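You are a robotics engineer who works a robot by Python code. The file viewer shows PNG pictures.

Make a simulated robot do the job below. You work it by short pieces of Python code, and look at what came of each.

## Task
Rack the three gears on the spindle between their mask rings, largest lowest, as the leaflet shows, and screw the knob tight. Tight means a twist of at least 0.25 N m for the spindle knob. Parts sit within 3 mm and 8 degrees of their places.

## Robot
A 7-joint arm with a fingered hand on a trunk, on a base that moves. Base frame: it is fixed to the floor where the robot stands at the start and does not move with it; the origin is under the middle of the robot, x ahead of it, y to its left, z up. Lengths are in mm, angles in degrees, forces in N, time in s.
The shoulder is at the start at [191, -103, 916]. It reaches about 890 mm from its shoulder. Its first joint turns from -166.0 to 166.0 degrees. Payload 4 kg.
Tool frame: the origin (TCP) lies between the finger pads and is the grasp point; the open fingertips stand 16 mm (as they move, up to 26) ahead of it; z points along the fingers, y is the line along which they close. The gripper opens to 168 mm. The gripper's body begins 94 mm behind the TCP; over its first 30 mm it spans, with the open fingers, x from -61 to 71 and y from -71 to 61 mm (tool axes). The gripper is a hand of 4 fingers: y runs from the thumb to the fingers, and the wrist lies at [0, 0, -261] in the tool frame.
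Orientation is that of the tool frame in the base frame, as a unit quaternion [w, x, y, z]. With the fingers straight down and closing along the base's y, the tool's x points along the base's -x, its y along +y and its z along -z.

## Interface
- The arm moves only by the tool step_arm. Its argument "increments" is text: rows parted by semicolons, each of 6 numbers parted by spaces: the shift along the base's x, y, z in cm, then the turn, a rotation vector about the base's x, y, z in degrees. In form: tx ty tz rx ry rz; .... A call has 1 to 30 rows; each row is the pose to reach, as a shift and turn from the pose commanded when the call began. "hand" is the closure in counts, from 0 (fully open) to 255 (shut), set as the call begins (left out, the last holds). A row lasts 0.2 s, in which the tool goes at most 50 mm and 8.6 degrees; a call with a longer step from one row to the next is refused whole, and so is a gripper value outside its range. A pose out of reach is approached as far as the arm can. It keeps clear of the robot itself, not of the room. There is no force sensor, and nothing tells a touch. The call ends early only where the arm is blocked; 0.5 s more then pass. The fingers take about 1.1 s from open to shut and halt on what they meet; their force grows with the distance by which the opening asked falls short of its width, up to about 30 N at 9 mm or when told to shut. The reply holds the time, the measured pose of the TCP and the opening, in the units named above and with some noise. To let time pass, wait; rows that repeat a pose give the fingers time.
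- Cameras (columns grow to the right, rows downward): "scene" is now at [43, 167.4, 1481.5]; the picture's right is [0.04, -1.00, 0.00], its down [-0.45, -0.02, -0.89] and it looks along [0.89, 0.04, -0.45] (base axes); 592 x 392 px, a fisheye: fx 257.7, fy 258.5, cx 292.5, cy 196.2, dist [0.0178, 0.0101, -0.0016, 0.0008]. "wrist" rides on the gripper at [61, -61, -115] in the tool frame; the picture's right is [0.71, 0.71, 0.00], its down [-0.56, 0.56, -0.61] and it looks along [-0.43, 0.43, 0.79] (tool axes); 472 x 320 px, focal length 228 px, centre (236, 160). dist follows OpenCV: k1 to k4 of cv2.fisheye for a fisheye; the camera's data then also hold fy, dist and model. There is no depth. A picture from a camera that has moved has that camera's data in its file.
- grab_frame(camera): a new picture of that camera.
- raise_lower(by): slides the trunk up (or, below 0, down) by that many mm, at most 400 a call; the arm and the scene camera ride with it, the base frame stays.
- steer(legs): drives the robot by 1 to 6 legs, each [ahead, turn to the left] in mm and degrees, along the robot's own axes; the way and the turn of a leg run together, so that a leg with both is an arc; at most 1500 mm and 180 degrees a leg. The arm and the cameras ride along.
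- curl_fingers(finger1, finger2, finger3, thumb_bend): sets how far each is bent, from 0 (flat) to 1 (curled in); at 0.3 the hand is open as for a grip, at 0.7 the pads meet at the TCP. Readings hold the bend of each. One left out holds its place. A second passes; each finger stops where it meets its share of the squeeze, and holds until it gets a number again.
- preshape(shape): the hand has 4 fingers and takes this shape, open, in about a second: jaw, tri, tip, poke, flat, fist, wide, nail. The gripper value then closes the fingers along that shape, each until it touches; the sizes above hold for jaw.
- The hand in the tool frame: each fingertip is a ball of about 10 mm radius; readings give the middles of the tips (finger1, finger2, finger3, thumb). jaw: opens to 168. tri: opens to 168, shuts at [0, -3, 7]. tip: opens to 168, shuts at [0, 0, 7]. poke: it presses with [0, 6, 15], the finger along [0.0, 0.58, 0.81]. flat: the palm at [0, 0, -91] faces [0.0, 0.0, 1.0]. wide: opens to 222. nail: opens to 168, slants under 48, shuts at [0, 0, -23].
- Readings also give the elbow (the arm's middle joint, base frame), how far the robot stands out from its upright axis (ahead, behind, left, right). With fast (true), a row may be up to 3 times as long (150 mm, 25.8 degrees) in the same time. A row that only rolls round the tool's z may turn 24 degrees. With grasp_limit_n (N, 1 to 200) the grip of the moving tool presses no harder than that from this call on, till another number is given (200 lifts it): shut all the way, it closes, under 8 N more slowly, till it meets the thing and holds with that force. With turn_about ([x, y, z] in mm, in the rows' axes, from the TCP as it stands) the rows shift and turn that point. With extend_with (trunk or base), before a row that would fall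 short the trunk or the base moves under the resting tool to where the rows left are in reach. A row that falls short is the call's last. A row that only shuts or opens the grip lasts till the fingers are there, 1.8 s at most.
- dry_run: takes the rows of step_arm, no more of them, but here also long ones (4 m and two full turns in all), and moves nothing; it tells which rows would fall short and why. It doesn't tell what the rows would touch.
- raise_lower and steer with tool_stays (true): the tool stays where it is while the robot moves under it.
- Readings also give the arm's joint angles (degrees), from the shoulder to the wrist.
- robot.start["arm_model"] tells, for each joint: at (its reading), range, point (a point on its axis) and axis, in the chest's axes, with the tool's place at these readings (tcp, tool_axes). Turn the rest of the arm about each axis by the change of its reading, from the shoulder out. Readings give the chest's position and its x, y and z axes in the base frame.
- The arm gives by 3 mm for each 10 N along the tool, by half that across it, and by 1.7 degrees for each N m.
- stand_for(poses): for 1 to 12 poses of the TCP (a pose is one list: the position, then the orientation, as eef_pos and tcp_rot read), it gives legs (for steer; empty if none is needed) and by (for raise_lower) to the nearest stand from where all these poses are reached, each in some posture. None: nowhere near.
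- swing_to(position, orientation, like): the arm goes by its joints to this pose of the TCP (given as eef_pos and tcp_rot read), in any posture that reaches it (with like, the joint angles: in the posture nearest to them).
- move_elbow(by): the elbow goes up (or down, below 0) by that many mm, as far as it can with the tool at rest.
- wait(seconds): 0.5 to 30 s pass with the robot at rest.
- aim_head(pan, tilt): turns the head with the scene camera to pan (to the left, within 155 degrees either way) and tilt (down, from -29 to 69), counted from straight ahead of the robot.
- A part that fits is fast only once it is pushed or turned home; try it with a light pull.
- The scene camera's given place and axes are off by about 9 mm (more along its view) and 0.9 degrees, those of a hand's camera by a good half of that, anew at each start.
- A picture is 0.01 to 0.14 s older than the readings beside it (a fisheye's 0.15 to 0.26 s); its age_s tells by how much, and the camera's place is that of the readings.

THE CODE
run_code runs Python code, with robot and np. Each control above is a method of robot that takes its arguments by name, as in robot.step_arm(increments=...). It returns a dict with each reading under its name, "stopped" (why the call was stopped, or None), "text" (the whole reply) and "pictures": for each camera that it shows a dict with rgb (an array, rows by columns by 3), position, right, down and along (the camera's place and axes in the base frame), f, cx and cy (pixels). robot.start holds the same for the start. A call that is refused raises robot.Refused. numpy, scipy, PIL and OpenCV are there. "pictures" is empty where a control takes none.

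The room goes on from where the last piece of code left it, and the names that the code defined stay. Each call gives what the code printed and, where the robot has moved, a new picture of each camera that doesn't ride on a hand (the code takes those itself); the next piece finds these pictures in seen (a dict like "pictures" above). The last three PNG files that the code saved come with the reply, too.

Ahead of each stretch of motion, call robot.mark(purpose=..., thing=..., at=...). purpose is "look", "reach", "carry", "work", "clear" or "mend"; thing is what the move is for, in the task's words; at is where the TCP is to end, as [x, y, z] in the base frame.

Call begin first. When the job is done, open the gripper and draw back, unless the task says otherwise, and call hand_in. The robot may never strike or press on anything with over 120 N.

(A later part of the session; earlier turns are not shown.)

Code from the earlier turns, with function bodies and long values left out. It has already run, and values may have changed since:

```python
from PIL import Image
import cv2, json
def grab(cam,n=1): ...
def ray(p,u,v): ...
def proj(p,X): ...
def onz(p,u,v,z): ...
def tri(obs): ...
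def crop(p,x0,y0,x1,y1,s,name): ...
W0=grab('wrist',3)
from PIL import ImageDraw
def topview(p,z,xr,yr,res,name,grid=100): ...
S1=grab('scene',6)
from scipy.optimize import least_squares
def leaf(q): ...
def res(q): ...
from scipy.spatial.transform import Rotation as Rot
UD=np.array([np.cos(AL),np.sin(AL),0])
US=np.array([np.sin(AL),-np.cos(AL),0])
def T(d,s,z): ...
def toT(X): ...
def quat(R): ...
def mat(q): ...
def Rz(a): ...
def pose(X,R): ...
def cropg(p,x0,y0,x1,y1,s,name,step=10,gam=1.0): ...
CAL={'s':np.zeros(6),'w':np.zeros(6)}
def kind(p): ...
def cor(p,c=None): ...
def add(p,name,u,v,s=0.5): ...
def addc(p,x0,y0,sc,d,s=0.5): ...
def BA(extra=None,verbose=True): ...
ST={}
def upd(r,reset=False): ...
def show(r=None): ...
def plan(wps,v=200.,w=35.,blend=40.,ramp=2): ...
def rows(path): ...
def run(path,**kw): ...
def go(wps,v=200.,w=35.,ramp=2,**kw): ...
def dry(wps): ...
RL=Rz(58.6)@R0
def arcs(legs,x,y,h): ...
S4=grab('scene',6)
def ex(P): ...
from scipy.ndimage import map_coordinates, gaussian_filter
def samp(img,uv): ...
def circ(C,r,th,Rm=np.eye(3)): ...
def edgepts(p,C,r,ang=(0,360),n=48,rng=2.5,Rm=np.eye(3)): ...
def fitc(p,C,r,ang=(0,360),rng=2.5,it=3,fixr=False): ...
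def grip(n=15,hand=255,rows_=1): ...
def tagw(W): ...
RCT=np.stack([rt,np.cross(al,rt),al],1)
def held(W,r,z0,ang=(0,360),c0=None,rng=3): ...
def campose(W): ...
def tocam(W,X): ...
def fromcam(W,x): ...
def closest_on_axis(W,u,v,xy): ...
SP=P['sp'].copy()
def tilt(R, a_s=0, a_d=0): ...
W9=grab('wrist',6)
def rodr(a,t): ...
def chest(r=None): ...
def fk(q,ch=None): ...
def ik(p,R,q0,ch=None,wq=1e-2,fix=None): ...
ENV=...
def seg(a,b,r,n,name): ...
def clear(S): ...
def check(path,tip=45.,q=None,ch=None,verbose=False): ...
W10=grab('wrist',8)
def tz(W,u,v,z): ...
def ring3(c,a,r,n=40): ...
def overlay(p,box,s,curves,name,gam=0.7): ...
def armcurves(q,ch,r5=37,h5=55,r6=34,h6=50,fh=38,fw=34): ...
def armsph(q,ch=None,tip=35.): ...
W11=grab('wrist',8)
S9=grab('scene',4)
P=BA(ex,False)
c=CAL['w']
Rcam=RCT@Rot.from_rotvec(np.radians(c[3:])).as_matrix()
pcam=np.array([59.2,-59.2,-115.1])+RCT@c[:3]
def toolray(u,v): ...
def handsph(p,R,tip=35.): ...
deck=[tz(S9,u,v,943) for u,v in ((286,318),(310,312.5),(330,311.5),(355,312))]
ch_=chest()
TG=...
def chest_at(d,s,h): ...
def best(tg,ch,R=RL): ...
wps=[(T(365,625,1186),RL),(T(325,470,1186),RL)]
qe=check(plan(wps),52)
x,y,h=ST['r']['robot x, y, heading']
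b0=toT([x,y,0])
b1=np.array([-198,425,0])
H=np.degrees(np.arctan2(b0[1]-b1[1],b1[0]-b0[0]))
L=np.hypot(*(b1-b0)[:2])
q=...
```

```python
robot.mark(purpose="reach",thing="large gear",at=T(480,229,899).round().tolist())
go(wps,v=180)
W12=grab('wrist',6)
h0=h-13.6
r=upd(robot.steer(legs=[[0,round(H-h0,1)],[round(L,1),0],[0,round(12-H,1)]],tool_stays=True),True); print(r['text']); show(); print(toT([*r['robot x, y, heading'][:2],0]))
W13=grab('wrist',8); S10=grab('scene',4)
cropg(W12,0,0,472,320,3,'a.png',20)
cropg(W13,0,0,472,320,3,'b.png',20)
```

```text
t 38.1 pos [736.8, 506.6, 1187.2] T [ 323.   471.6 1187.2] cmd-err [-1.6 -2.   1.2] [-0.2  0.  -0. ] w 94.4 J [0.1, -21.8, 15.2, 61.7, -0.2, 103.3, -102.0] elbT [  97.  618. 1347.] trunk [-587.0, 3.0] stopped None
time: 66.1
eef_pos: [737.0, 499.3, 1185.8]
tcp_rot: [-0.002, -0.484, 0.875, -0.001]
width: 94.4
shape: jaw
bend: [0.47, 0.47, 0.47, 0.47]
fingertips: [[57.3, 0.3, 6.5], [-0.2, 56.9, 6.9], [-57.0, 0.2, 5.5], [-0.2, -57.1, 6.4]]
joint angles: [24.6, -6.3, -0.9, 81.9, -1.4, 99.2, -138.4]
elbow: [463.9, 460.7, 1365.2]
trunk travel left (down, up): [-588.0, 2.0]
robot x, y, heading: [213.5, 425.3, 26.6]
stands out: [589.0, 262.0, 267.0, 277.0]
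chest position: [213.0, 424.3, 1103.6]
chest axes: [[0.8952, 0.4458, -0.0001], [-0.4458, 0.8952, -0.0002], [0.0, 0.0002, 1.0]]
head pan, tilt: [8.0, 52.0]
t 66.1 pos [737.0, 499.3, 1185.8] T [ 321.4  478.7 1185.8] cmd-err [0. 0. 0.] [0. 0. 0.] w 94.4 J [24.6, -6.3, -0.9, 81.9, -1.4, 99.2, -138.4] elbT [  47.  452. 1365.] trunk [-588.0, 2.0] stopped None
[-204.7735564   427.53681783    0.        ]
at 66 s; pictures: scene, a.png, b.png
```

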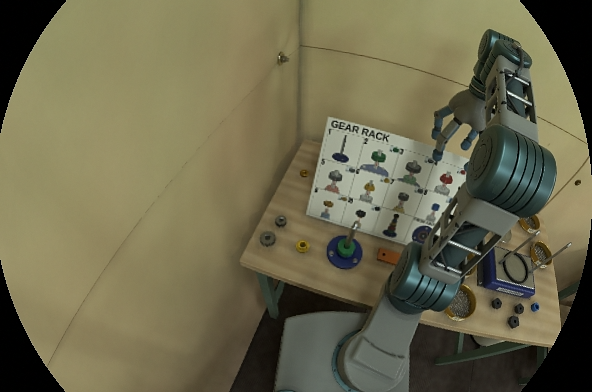

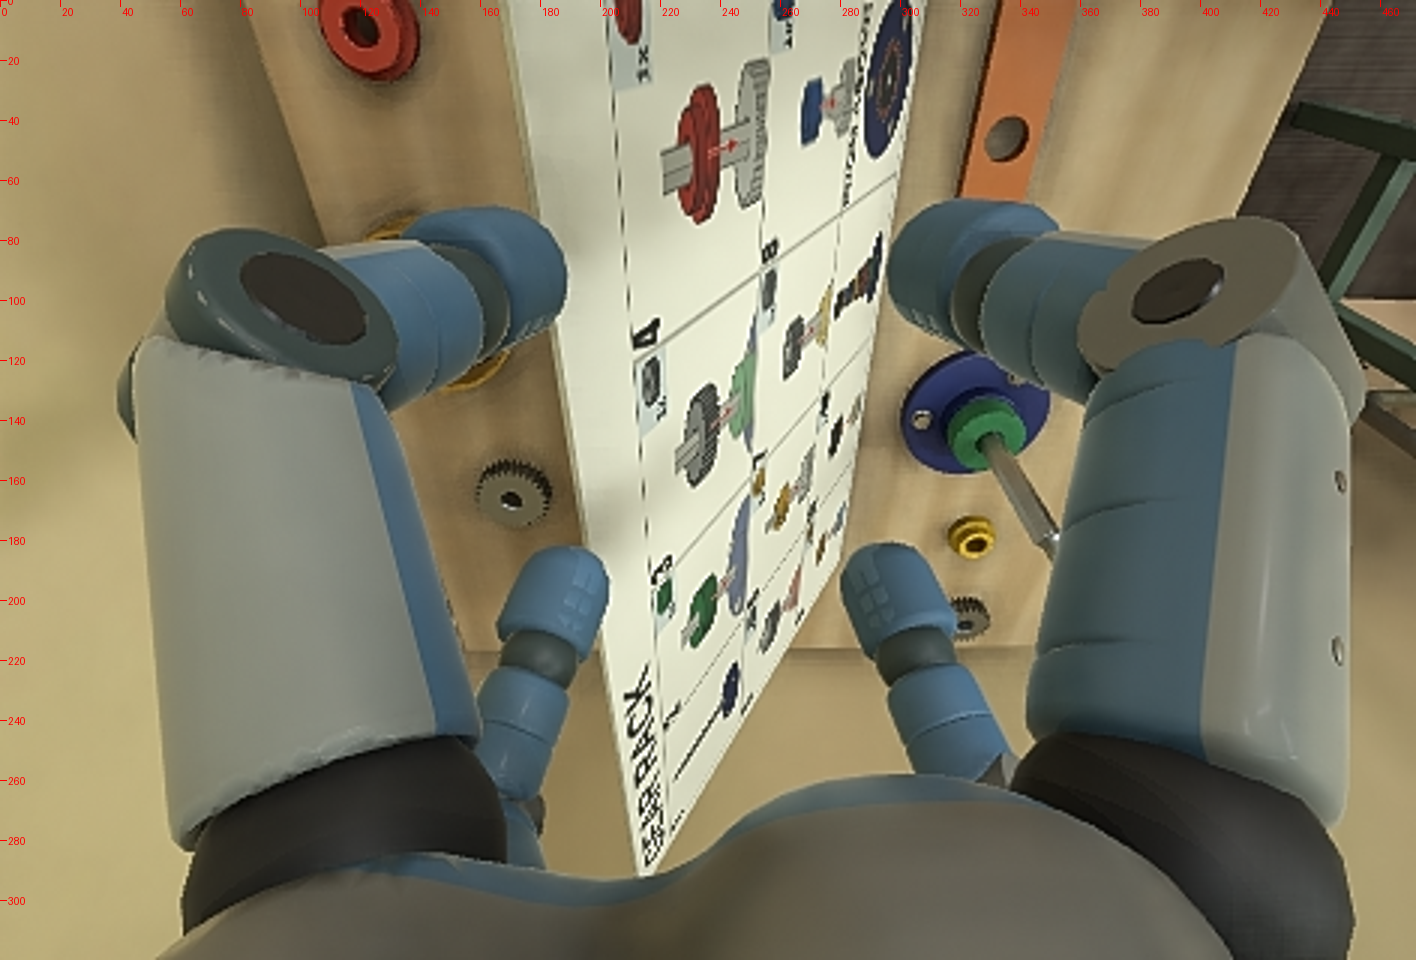

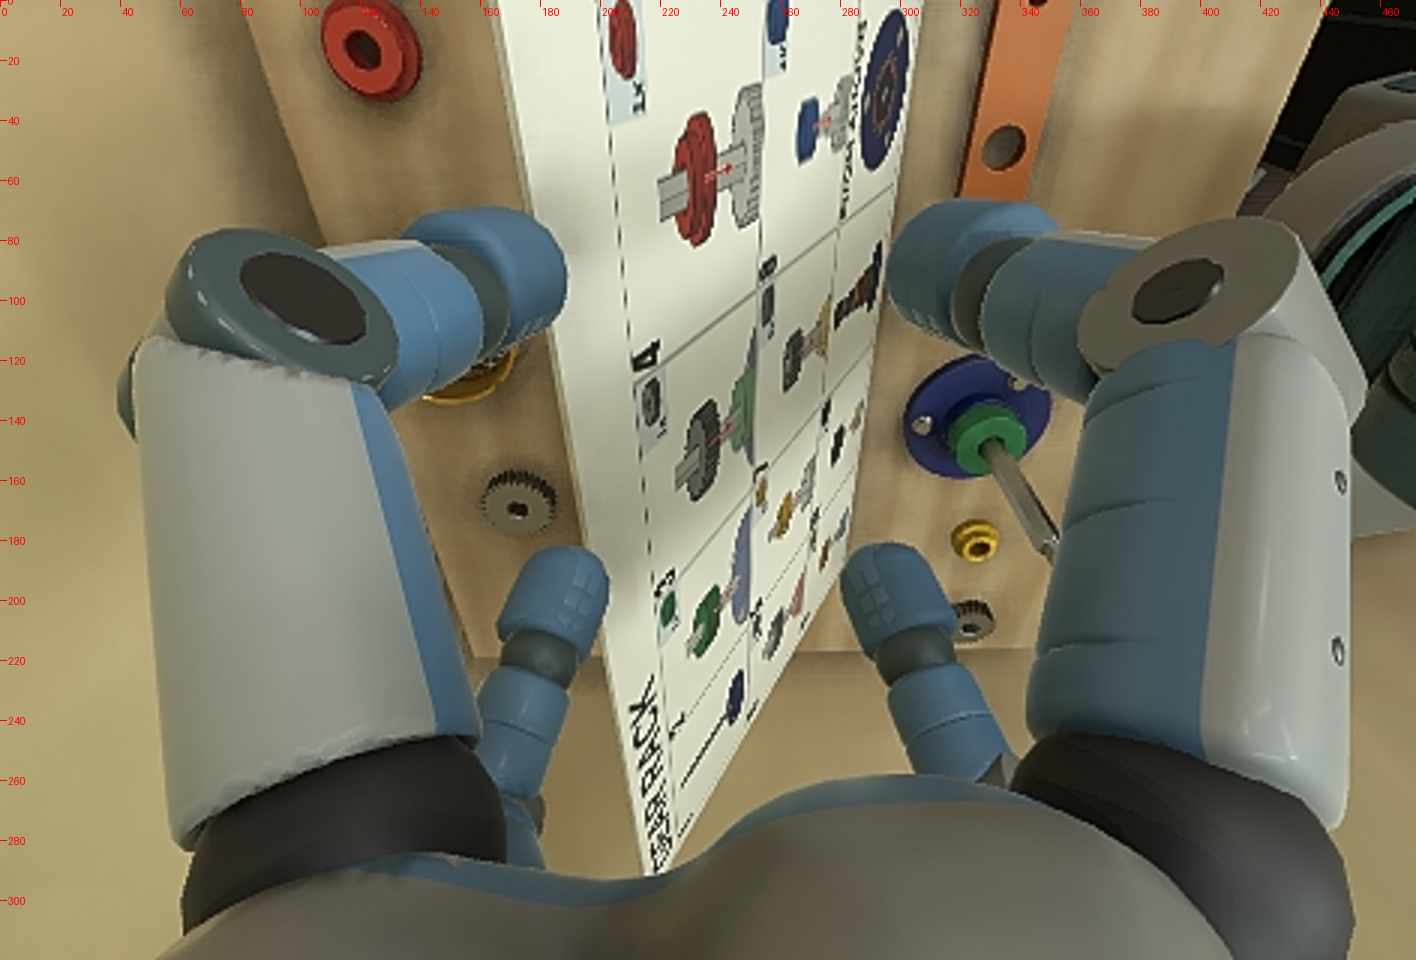

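```python
for n,(u,v) in {'gl':(518,509),'red':(362,48),'yel':(979,548),'gs':(972,627),'b3':(921,426)}.items(): print(n,(proj(cor(W13),P[n])[0]-[u/3,v/3]).round(1),end=' ')
for n,(u,v) in {'gl':(511,500),'red':(360,26),'yel':(975,544),'gs':(967,624),'b3':(921,420)}.items(): print(n,(proj(cor(W12),P[n])[0]-[u/3,v/3]).round(1),end=' ')
print()
wps=[(T(428,410,1182),RL),(T(462,320,1110),RL),(T(479,232,975),RL)]
path=plan(wps,v=150); q=check(path,50,verbose=True); check([(T(480,229,z),RL) for z in (950,920,899)],42,q=q,verbose=True)
print(robot.dry_run(increments=rows(path+[(T(480,229,899),RL)]))['text'])
overlay(S10,(230,100,450,300),6,[(circ(P[n],8,np.linspace(0,6.3,20)),'red') for n in('gs','gm','yel','sp','leafTL','leafBL','cornL')],'a.png')
```

```text
gl [-1.   0.3] red [-1.2 -1.7] yel [-0.3  1.4] gs [-25.7  -1. ] b3 [0.8 1.2] gl [ 0. -1.] red [-0.8 -3.4] yel [0.4 0.4] gs [-25.1  -2.3] b3 [0.8 0. ] 
0 [ 328.  475. 1186.] [  24.   -6.    0.   81.   -1.   99. -138.] 0.0 {'lwall': (373, 'elbow'), 'bwall': (181, 'finger'), 'table': (182, 'upper'), 'leaf': (22, 'tip'), 'post': (272, 'finger'), 'spindle': (152, 'upper')}
1 [ 345.  463. 1185.] [  23.   -6.    4.   77.   -1.  100. -137.] 0.0 {'lwall': (369, 'elbow'), 'bwall': (164, 'finger'), 'table': (182, 'upper'), 'leaf': (24, 'tip'), 'post': (285, 'finger'), 'spindle': (149, 'upper')}
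2 [ 370.  447. 1184.] [  21.   -7.    9.   70.   -0.  101. -136.] 0.0 {'lwall': (362, 'elbow'), 'bwall': (139, 'finger'), 'table': (182, 'upper'), 'leaf': (34, 'tip'), 'post': (305, 'finger'), 'spindle': (144, 'upper')}
3 [ 395.  431. 1183.] [  19.   -6.   16.   62.   -0.  103. -134.] 0.0 {'lwall': (351, 'finger'), 'bwall': (114, 'finger'), 'table': (182, 'upper'), 'leaf': (21, 'tip'), 'post': (326, 'finger'), 'spindle': (140, 'upper')}
4 [ 417.  415. 1180.] [  17.   -6.   22.   53.   -0.  105. -133.] 0.0 {'lwall': (336, 'finger'), 'bwall': (92, 'finger'), 'table': (182, 'upper'), 'leaf': (20, 'tip'), 'post': (347, 'finger'), 'spindle': (136, 'upper')}
5 [ 433.  395. 1170.] [  15.   -6.   26.   50.    0.  104. -131.] 0.0 {'lwall': (316, 'finger'), 'bwall': (77, 'finger'), 'table': (182, 'upper'), 'leaf': (23, 'tip'), 'post': (361, 'upper'), 'spindle': (132, 'upper')}
6 [ 442.  373. 1153.] [  14.   -7.   27.   51.    0.  102. -129.] 0.0 {'lwall': (294, 'finger'), 'bwall': (68, 'finger'), 'table': (182, 'upper'), 'leaf': (26, 'tip'), 'post': (366, 'upper'), 'spindle': (128, 'upper')}
7 [ 450.  351. 1135.] [  12.   -7.   29.   52.    0.   99. -127.] 0.0 {'lwall': (272, 'finger'), 'bwall': (59, 'finger'), 'table': (182, 'upper'), 'leaf': (29, 'tip'), 'post': (372, 'upper'), 'spindle': (125, 'upper')}
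8 [ 458.  330. 1117.] [  11.   -8.   31.   53.    0.   96. -125.] 0.0 {'lwall': (251, 'finger'), 'bwall': (52, 'finger'), 'table': (182, 'upper'), 'leaf': (27, 'finger'), 'post': (377, 'upper'), 'spindle': (120, 'upper')}
9 [ 463.  311. 1096.] [  10.   -9.   32.   55.    0.   93. -123.] 0.0 {'lwall': (232, 'finger'), 'bwall': (46, 'finger'), 'table': (182, 'upper'), 'leaf': (27, 'finger'), 'post': (381, 'upper'), 'spindle': (116, 'upper')}
10 [ 467.  295. 1072.] [   9.   -9.   33.   58.   -0.   89. -121.] 0.0 {'lwall': (216, 'finger'), 'bwall': (43, 'finger'), 'table': (175, 'tip'), 'leaf': (37, 'finger'), 'post': (385, 'upper'), 'spindle': (114, 'upper')}
11 [ 470.  280. 1048.] [   8.  -10.   35.   60.   -0.   85. -120.] 0.0 {'lwall': (200, 'finger'), 'bwall': (40, 'finger'), 'table': (152, 'tip'), 'leaf': (49, 'finger'), 'post': (388, 'upper'), 'spindle': (111, 'upper')}
12 [ 473.  263. 1023.] [   7.  -11.   37.   62.   -0.   81. -118.] 0.0 {'lwall': (184, 'finger'), 'bwall': (37, 'finger'), 'table': (127, 'tip'), 'leaf': (51, 'palm'), 'post': (392, 'upper'), 'spindle': (108, 'upper')}
13 [476. 247. 999.] [   6.  -11.   39.   63.   -0.   78. -117.] 0.0 {'lwall': (168, 'finger'), 'bwall': (34, 'finger'), 'table': (102, 'tip'), 'leaf': (58, 'palm'), 'post': (395, 'upper'), 'spindle': (104, 'upper')}
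14 [478. 236. 981.] [   6.  -12.   41.   63.   -0.   76. -116.] 0.0 {'lwall': (157, 'finger'), 'bwall': (31, 'finger'), 'table': (85, 'tip'), 'leaf': (67, 'palm'), 'post': (397, 'upper'), 'spindle': (101, 'upper')}
15 [479. 232. 975.] [   5.  -12.   42.   63.   -0.   75. -116.] 0.0 {'lwall': (153, 'finger'), 'bwall': (31, 'finger'), 'table': (78, 'tip'), 'leaf': (70, 'j5'), 'post': (398, 'upper'), 'spindle': (99, 'upper')}
ikerr 0.0 q [   5.  -12.   42.   63.   -0.   75. -116.] {'lwall': (153, 'finger', 15), 'bwall': (31, 'finger', 14), 'table': (78, 'tip', 15), 'leaf': (20, 'tip', 4), 'post': (272, 'finger', 0), 'spindle': (99, 'upper', 15)}
0 [480. 229. 950.] [   5.  -12.   44.   65.   -0.   71. -115.] 0.0 {'lwall': (152, 'finger'), 'bwall': (32, 'finger'), 'table': (53, 'tip'), 'leaf': (52, 'j5'), 'post': (398, 'upper'), 'spindle': (98, 'upper')}
1 [480. 229. 920.] [   6.  -12.   46.   67.   -0.   67. -115.] 0.0 {'lwall': (152, 'finger'), 'bwall': (32, 'finger'), 'table': (23, 'tip'), 'leaf': (30, 'j5'), 'post': (397, 'upper'), 'spindle': (97, 'upper')}
2 [480. 229. 899.] [   6.  -13.   48.   69.   -0.   64. -115.] 0.0 {'lwall': (152, 'finger'), 'bwall': (32, 'finger'), 'table': (2, 'tip'), 'leaf': (16, 'j5'), 'post': (397, 'upper'), 'spindle': (94, 'upper')}
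ikerr 0.0 q [   6.  -13.   48.   69.   -0.   64. -115.] {'lwall': (152, 'finger', 0), 'bwall': (32, 'finger', 0), 'table': (2, 'tip', 2), 'leaf': (16, 'j5', 2), 'post': (397, 'upper', 1), 'spindle': (94, 'upper', 2)}
every row is in reach
fingertips at the last pose, as now bent (base frame): [[803.0, 732.0, 892.0], [784.0, 810.0, 892.0], [863.0, 829.0, 893.0], [882.0, 751.0, 893.0]]
at 66 s; pictures: scene, a.png
```

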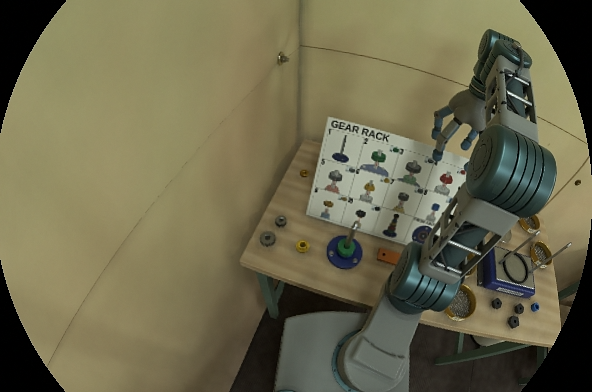

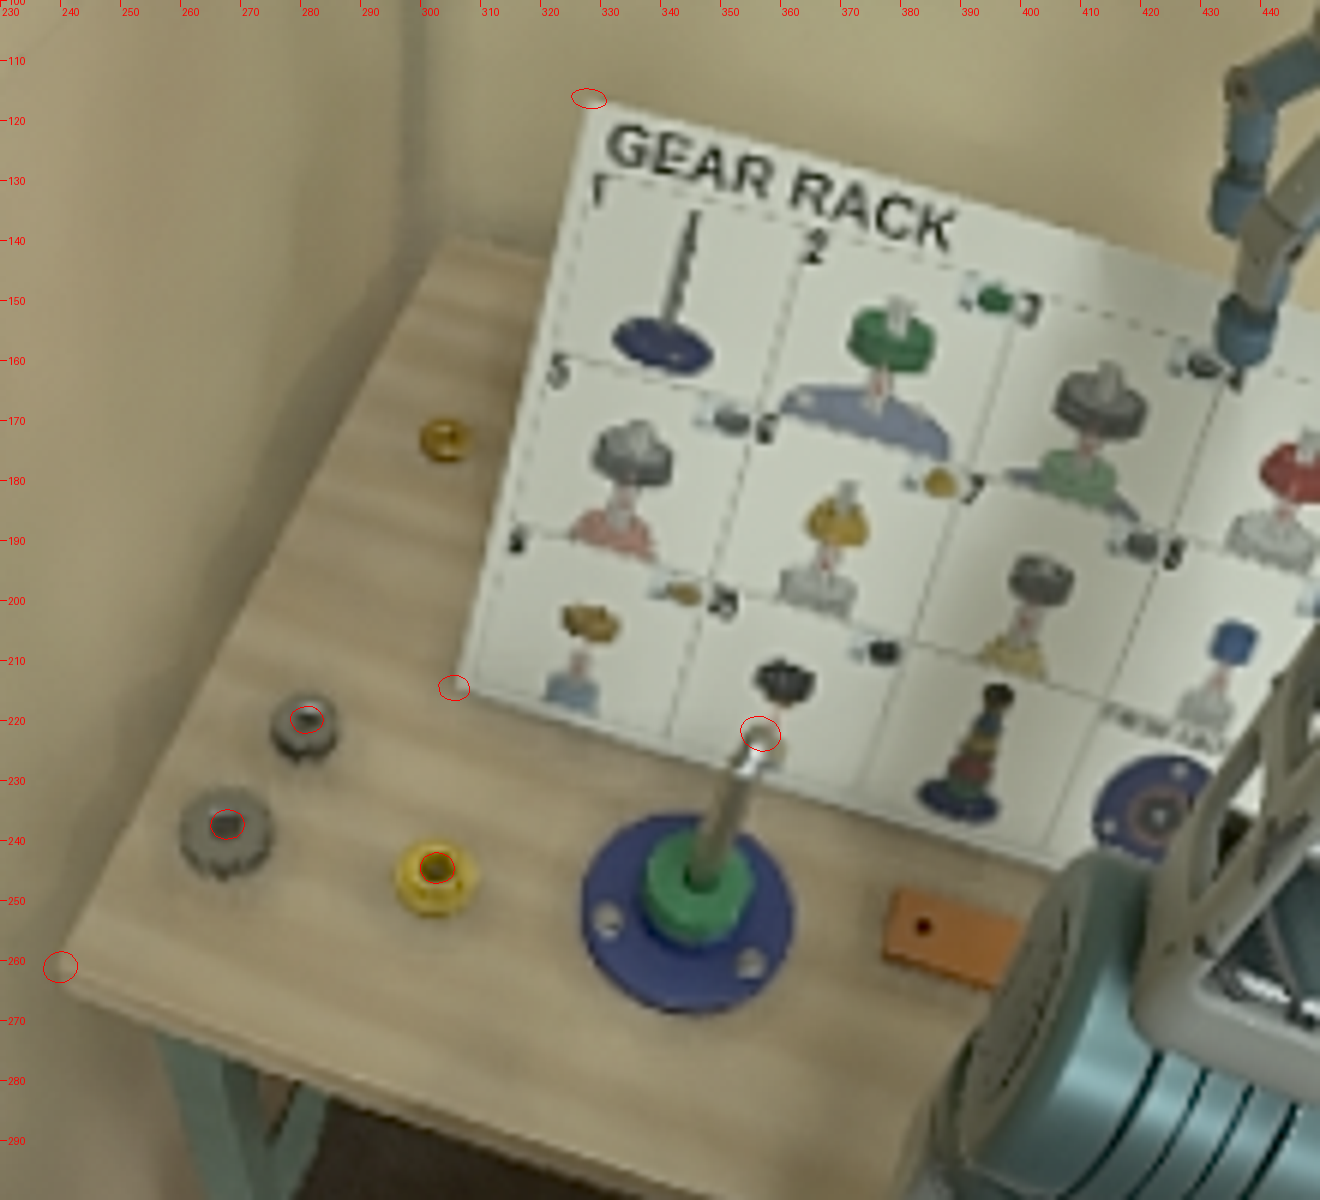

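```python
go(wps,v=150,hand=122)
W14=grab('wrist',10); S11=grab('scene',4)
cropg(W14,0,0,472,320,3,'a.png',20)
uv=proj(cor(W14),P['gl'])[0]; print(uv); u,v=uv.astype(int)
cropg(W14,u-40,v-42,u+40,v+38,12,'b.png',10,0.8)
cropg(S11,280,0,520,200,5,'c.png',20,0.8)
```

```text
t 69.7 pos [833.3, 777.8, 975.4] T [480.5 230.7 975.4] cmd-err [1.2 1.7 0.4] [-0.1  0.2 -0.3] w 87.7 J [5.7, -12.3, 43.0, 61.0, 0.2, 76.2, -115.5] elbT [ 210.  327. 1271.] trunk [-588.0, 2.0] stopped None
[240.58064881 110.04709491]
at 70 s; pictures: scene, a.png, b.png, c.png
```

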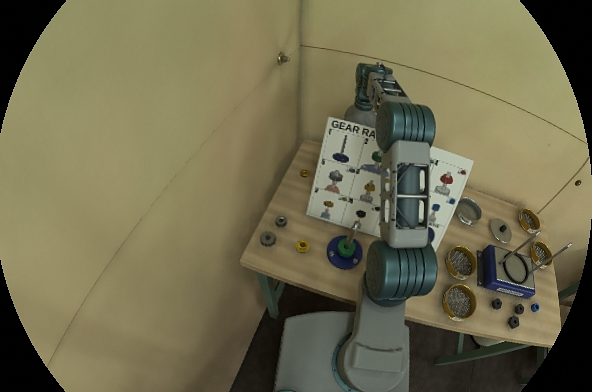

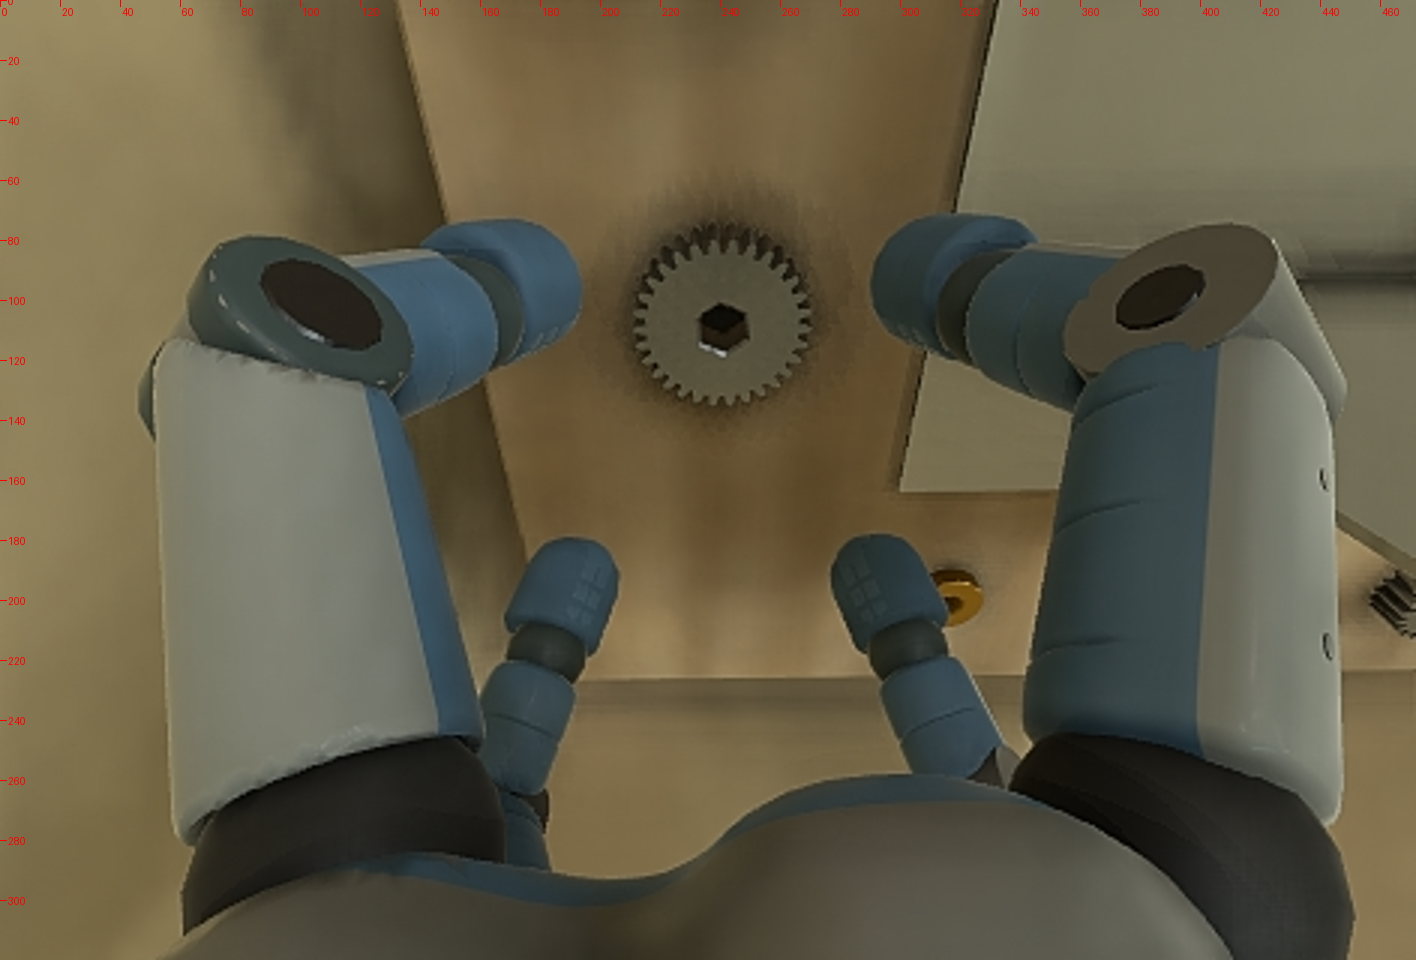

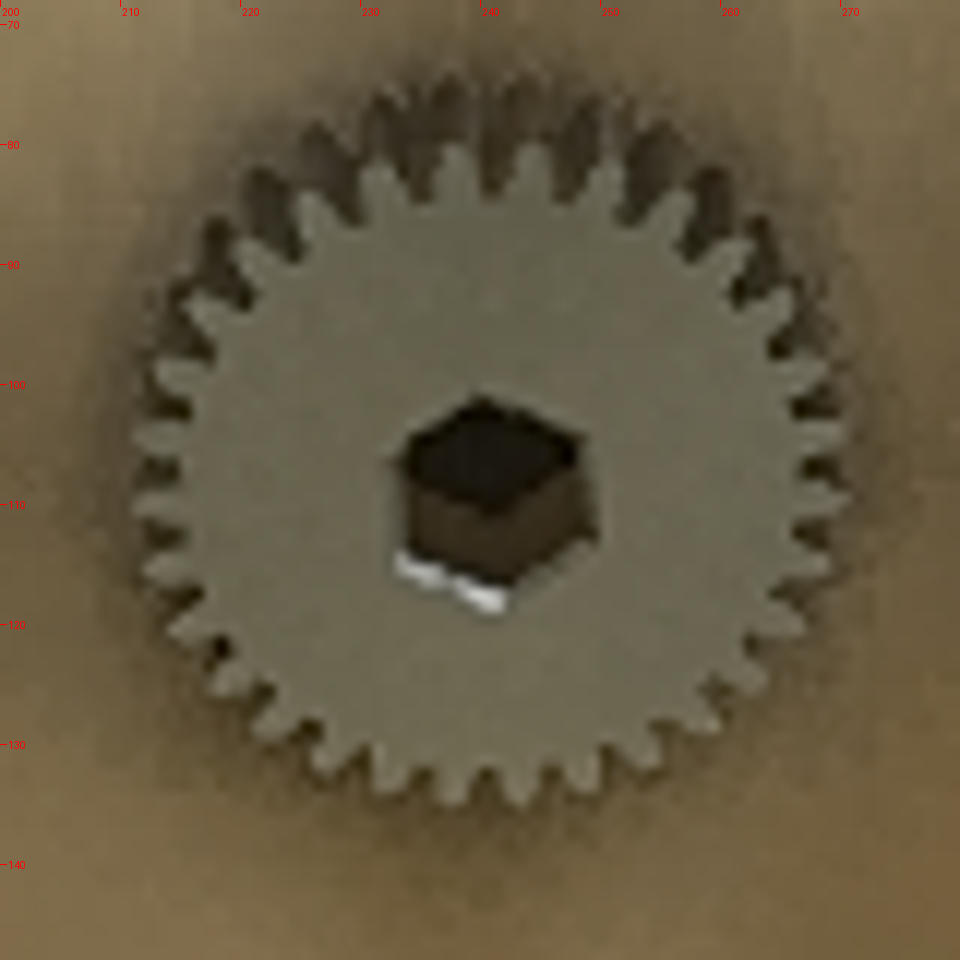

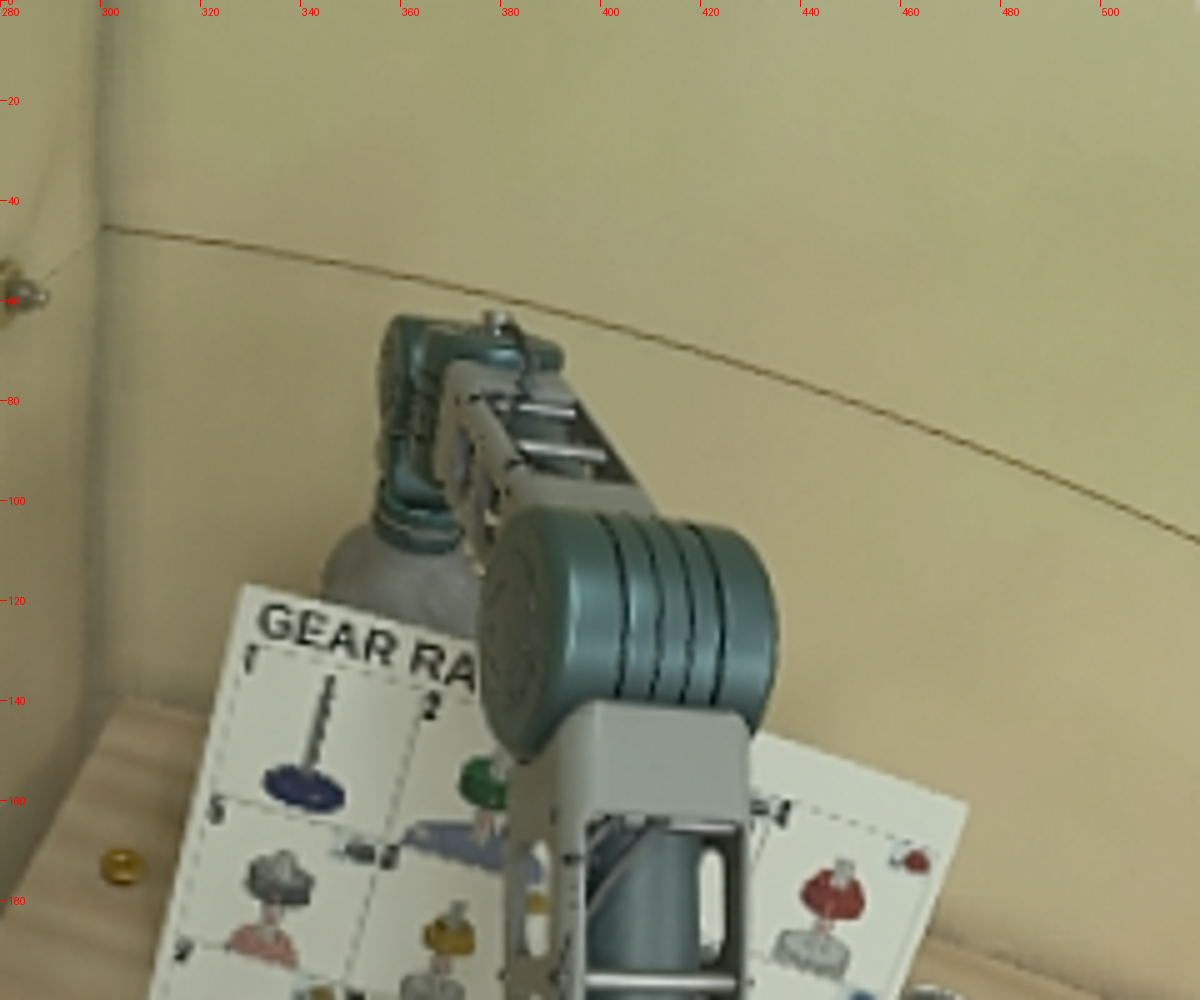

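```python
def rect(W,C,half,res=0.1,Rm=None):
    # top view in table axes: rows = -d, columns = +s
    a=np.arange(-half,half+1e-6,res); S_,D_=np.meshgrid(a,-a)
    X=np.array(C)+D_.reshape(-1,1)*UD+S_.reshape(-1,1)*US
    uv=proj(cor(W),X).astype(np.float32)-0.5
    return cv2.remap(W['rgbf'].astype(np.float32),uv[:,0].reshape(S_.shape),uv[:,1].reshape(S_.shape),cv2.INTER_CUBIC)
def hexpts(C,af,ang,n=7):
    V=circ(C,af/np.sqrt(3),np.radians(ang+60*np.arange(7)))
    return V
def showrect(W,C,half,curves,name,res=0.07,gam=0.7):
    a=rect(W,C,half,res); a=np.clip(a/np.percentile(a,99.5),0,1)**gam*255
    im=Image.fromarray(a.astype(np.uint8)); d=ImageDraw.Draw(im)
    for c,col in curves:
        c=np.array(c)-C; d.line([((x@US+half)/res,(half-x@UD)/res) for x in c],fill=col)
    if name: im.save(name)
    return im
def teeth(W,C,r,N,ang=(0,360)):
    th=np.radians(np.arange(ang[0],ang[1],0.5)); g=np.mean([samp(W['rgbf'],proj(cor(W),circ(C,r+o,th)))@[-.3,0,1] for o in(-.6,0,.6)],0)
    g=g-gaussian_filter(g,720/N,mode='nearest'); z=(g*np.exp(1j*N*th)).mean(); return abs(z),np.degrees(np.angle(z))/N
def fithex(W,C,af,ang,sides=range(6),rng=1.5,fixaf=False):
    q=cor(W); C=np.array(C,float); G=gaussian_filter(W['rgbf'],(0.5,0.5,0))
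    for it in range(3):
        pts=[]
        for k in sides:
            a=np.radians(ang+30+60*k); n=np.array([np.cos(a),np.sin(a),0]); t=np.array([-n[1],n[0],0])
            for o in np.linspace(-.2,.2,5)*af:
                ss=np.arange(-rng,rng+.01,0.05); pr=samp(G,proj(q,C+n*(af/2+ss[:,None])+t*o)); pr=gaussian_filter(pr,(5,0),mode='nearest'); g=np.linalg.norm(np.gradient(pr,axis=0),axis=1); i=g.argmax()
                if 1<i<len(ss)-2: pts.append((k,C+n*(af/2+ss[i])+t*o))
        f=lambda x:[ (X[:2]-x[:2])@[np.cos(np.radians(x[3]+30+60*k)),np.sin(np.radians(x[3]+30+60*k))]-(af if fixaf else x[2])/2 for k,X in pts]
        s=least_squares(f,[C[0],C[1],af,ang],loss='soft_l1',f_scale=0.2); C[:2]=s.x[:2]; af=s.x[2]; ang=s.x[3]
    return C,af,ang,np.median(np.abs(s.fun))
Cg=onz(cor(W14),200+492/12,68+495/12,897.5); print(toT(Cg))
f=fithex(W14,Cg,15.5,103.6); print(f)
print([(N,np.round(teeth(W14,f[0],25.5,N),2)) for N in range(27,34)])
showrect(W14,f[0],34,[(hexpts(f[0],f[1],f[2]),'red'),(circ(f[0],27.3,np.linspace(0,6.3,60)),'red')],'a.png')
# spindle hexagon from W9: three vertical edges
def spedges(W,vs):
    out=[]
    for v in vs:
        u=np.arange(226,270,0.05); pr=np.mean([samp(W['rgbf'],np.stack([u,np.full_like(u,v+o)],1)) for o in(-1,0,1)],0); pr=gaussian_filter(pr,(8,0),mode='nearest'); g=np.linalg.norm(np.gradient(pr,axis=0),axis=1)
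        from scipy.signal import find_peaks
        pk=find_peaks(g,height=0.04)[0]; out.append((v,[(round(u[i],2),round(g[i],2)) for i in pk]))
    return out
for o in spedges(W9,(165,175,180,215,222,228)): print(o[0],[(float(a),round(float(b),2)) for a,b in o[1]])
cropg(W9,220,150,280,260,9,'b.png',5)
```

```text
[479.5619341  229.78392399 897.5       ]
(array([832.03323752, 778.42400561, 897.5       ]), np.float64(14.62458429139312), np.float64(110.75565326554364), np.float64(0.14150211799443113))
[(27, array([0.35, 3.47])), (28, array([ 0.66, -3.89])), (29, array([3.73, 4.61])), (30, array([7.31, 1.24])), (31, array([2.91, 3.91])), (32, array([0.81, 4.38])), (33, array([ 0.15, -2.64]))]
165 [(226.35, 0.09), (227.9, 0.11), (230.3, 0.18), (233.05, 3.21), (236.95, 0.22), (238.2, 0.19), (240.8, 0.15), (242.0, 0.45), (243.6, 0.17), (244.9, 0.57), (246.1, 0.69), (247.95, 0.23), (249.2, 0.07), (251.55, 0.12), (254.9, 0.57), (256.95, 5.52), (258.25, 0.93), (261.75, 0.21), (263.35, 0.07), (264.85, 0.06), (267.95, 0.12), (269.4, 0.09)]
175 [(227.75, 0.2), (231.75, 0.57), (233.05, 4.37), (235.05, 0.33), (236.85, 0.16), (238.1, 0.28), (240.7, 0.14), (242.0, 0.56), (243.55, 0.18), (244.95, 0.53), (246.9, 0.85), (248.85, 0.13), (250.1, 0.08), (253.5, 0.13), (254.95, 0.1), (256.5, 0.47), (258.0, 7.34), (259.4, 1.16), (262.0, 0.06), (263.95, 0.09), (266.9, 0.43), (269.05, 3.23)]
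180 [(227.2, 0.21), (231.75, 0.57), (233.05, 4.69), (235.1, 0.37), (236.8, 0.1), (238.1, 0.28), (240.7, 0.1), (242.0, 0.57), (243.4, 0.11), (245.45, 0.25), (247.05, 1.35), (250.0, 0.27), (251.25, 0.09), (253.15, 0.24), (255.3, 0.14), (256.75, 0.63), (258.65, 4.88), (260.3, 1.15), (262.95, 0.04), (263.9, 0.12), (264.95, 0.37), (267.0, 4.47), (269.05, 0.52)]
215 [(227.7, 0.16), (229.95, 0.17), (231.75, 0.89), (233.0, 6.34), (234.3, 0.81), (237.95, 0.16), (240.55, 0.16), (242.0, 0.67), (243.3, 0.16), (246.55, 0.11), (247.9, 0.65), (249.35, 0.93), (251.15, 0.1), (252.05, 0.09), (253.0, 0.06), (254.0, 0.13), (255.1, 0.06), (256.8, 0.1), (258.05, 0.18), (259.8, 0.05), (261.6, 0.63), (263.0, 5.79), (264.4, 0.7), (267.05, 0.32)]
222 [(226.35, 0.2), (229.15, 0.24), (231.75, 0.9), (233.0, 5.99), (234.3, 0.73), (238.05, 0.11), (239.95, 0.11), (240.9, 0.11), (242.0, 0.48), (243.3, 0.13), (246.6, 0.17), (247.95, 0.94), (249.2, 0.74), (252.9, 0.15), (255.2, 0.06), (256.75, 0.09), (258.0, 0.16), (259.05, 0.06), (260.0, 0.07), (262.0, 0.45), (263.95, 5.55), (265.3, 0.79), (267.95, 0.24)]
228 [(226.15, 0.06), (227.5, 0.06), (229.05, 0.22), (231.7, 0.83), (233.0, 4.5), (234.25, 0.57), (236.75, 0.07), (238.35, 0.15), (241.95, 0.53), (243.35, 0.18), (246.85, 0.18), (248.9, 2.85), (250.2, 2.0), (252.95, 0.37), (254.1, 0.29), (255.05, 0.06), (256.05, 0.19), (259.0, 0.06), (260.9, 0.21), (262.8, 0.86), (264.8, 3.66), (266.3, 0.56), (269.15, 0.23)]
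at 70 s; pictures: a.png, b.png
```

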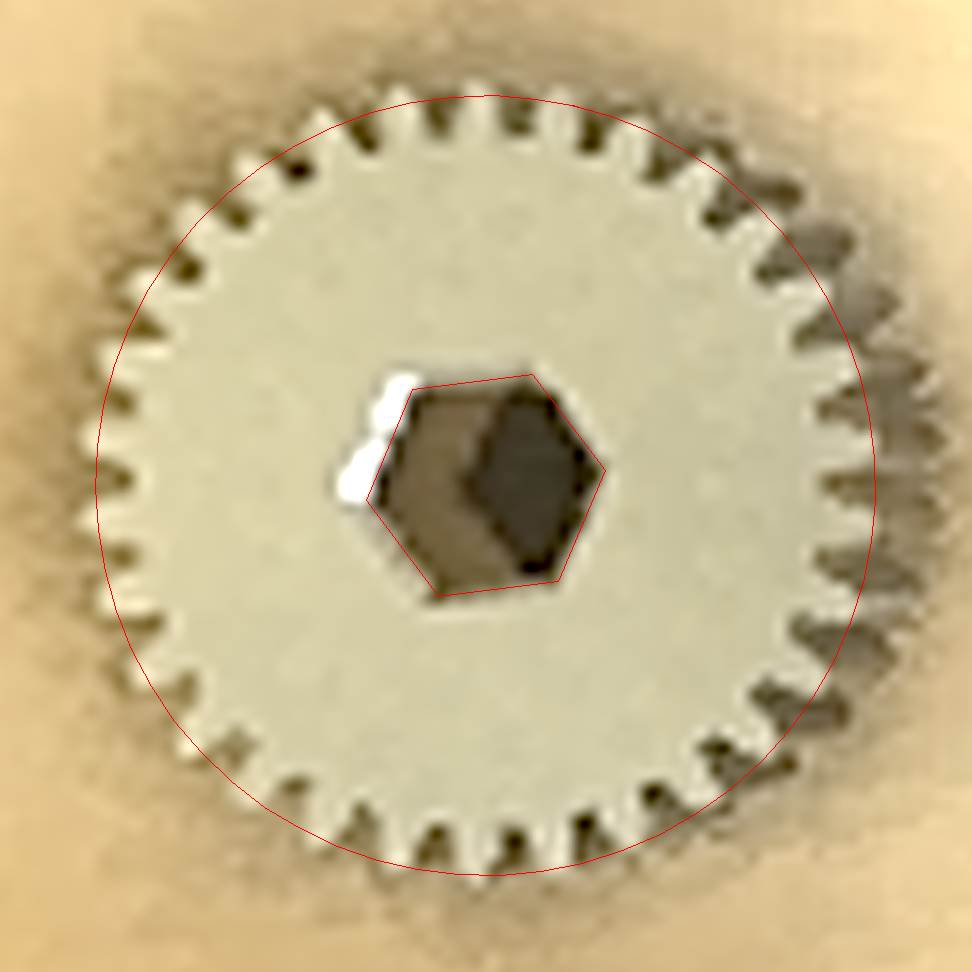

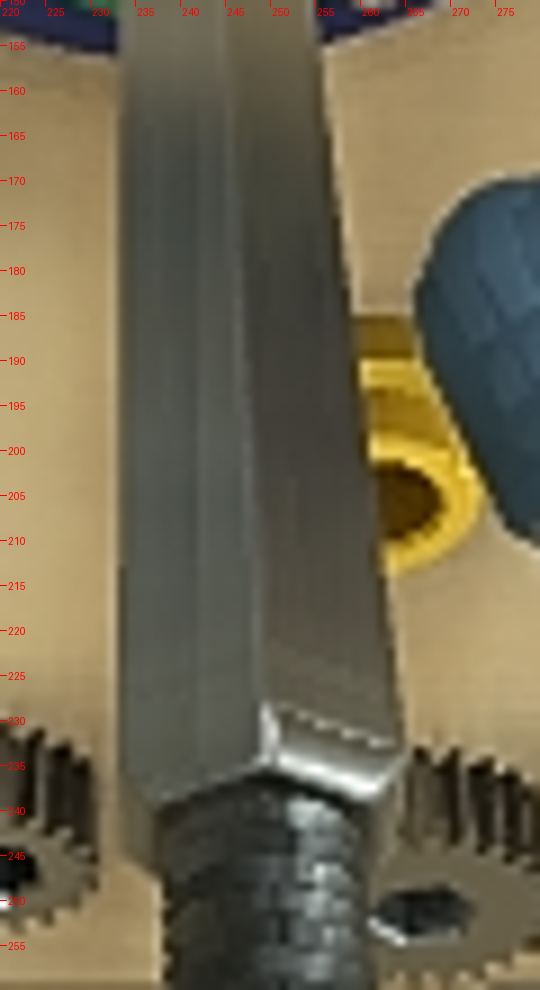

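```python
for n in('b1','b2','b3'): v=P[n]-SP; print(n,np.degrees(np.arctan2(v[1],v[0])).round(1),end=' ')
v=P['b2']-P['b1']; print(np.degrees(np.arctan2(v[1],v[0])))
HEX=103.9
Cg=f[0].copy(); Rg=Rz(109.3-HEX)@RL
wps=[([Cg[0],Cg[1],930],Rg),([Cg[0],Cg[1],899],Rg)]
check(plan(wps),48)
go(wps,v=[100,70],hand=138)
W15a=grab('wrist',4)
grip(12)
W15=grab('wrist',10)
cropg(W15,180,90,310,210,8,'a.png',10,0.7)
```

```text
b1 -106.1 b2 133.0 b3 11.9 103.46544680655562
ikerr 0.0 q [   7.  -15.   48.   68.   -0.   64. -120.] {'lwall': (146, 'finger', 2), 'bwall': (26, 'finger', 2), 'table': (2, 'tip', 3), 'leaf': (16, 'j5', 3), 'post': (393, 'upper', 2), 'spindle': (96, 'upper', 3)}
t 71.6 pos [832.5, 779.9, 899.5] T [480.3 228.4 899.5] cmd-err [0.5 1.5 0.5] [ 0.1 -0.1 -0.1] w 77.0 J [7.2, -14.7, 47.7, 68.4, 0.1, 63.7, -120.1] elbT [ 222.  322. 1255.] trunk [-588.0, 2.0] stopped None
t 73.1 pos [832.7, 779.7, 899.1] T [480.4 228.7 899.1] cmd-err [0.7 1.3 0.1] [ 0.1 -0.1 -0.1] w 49.9 J [7.2, -14.7, 47.7, 68.4, 0.2, 63.7, -120.1] elbT [ 222.  323. 1250.] trunk [-588.0, 2.0] stopped None
[[33.8, -0.1, 7.5], [0.2, 35.4, 5.8], [-35.3, -0.8, 5.7], [0.3, -32.9, 6.8]] [0.58, 0.58, 0.58, 0.58]
at 73 s; pictures: scene, a.png
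```

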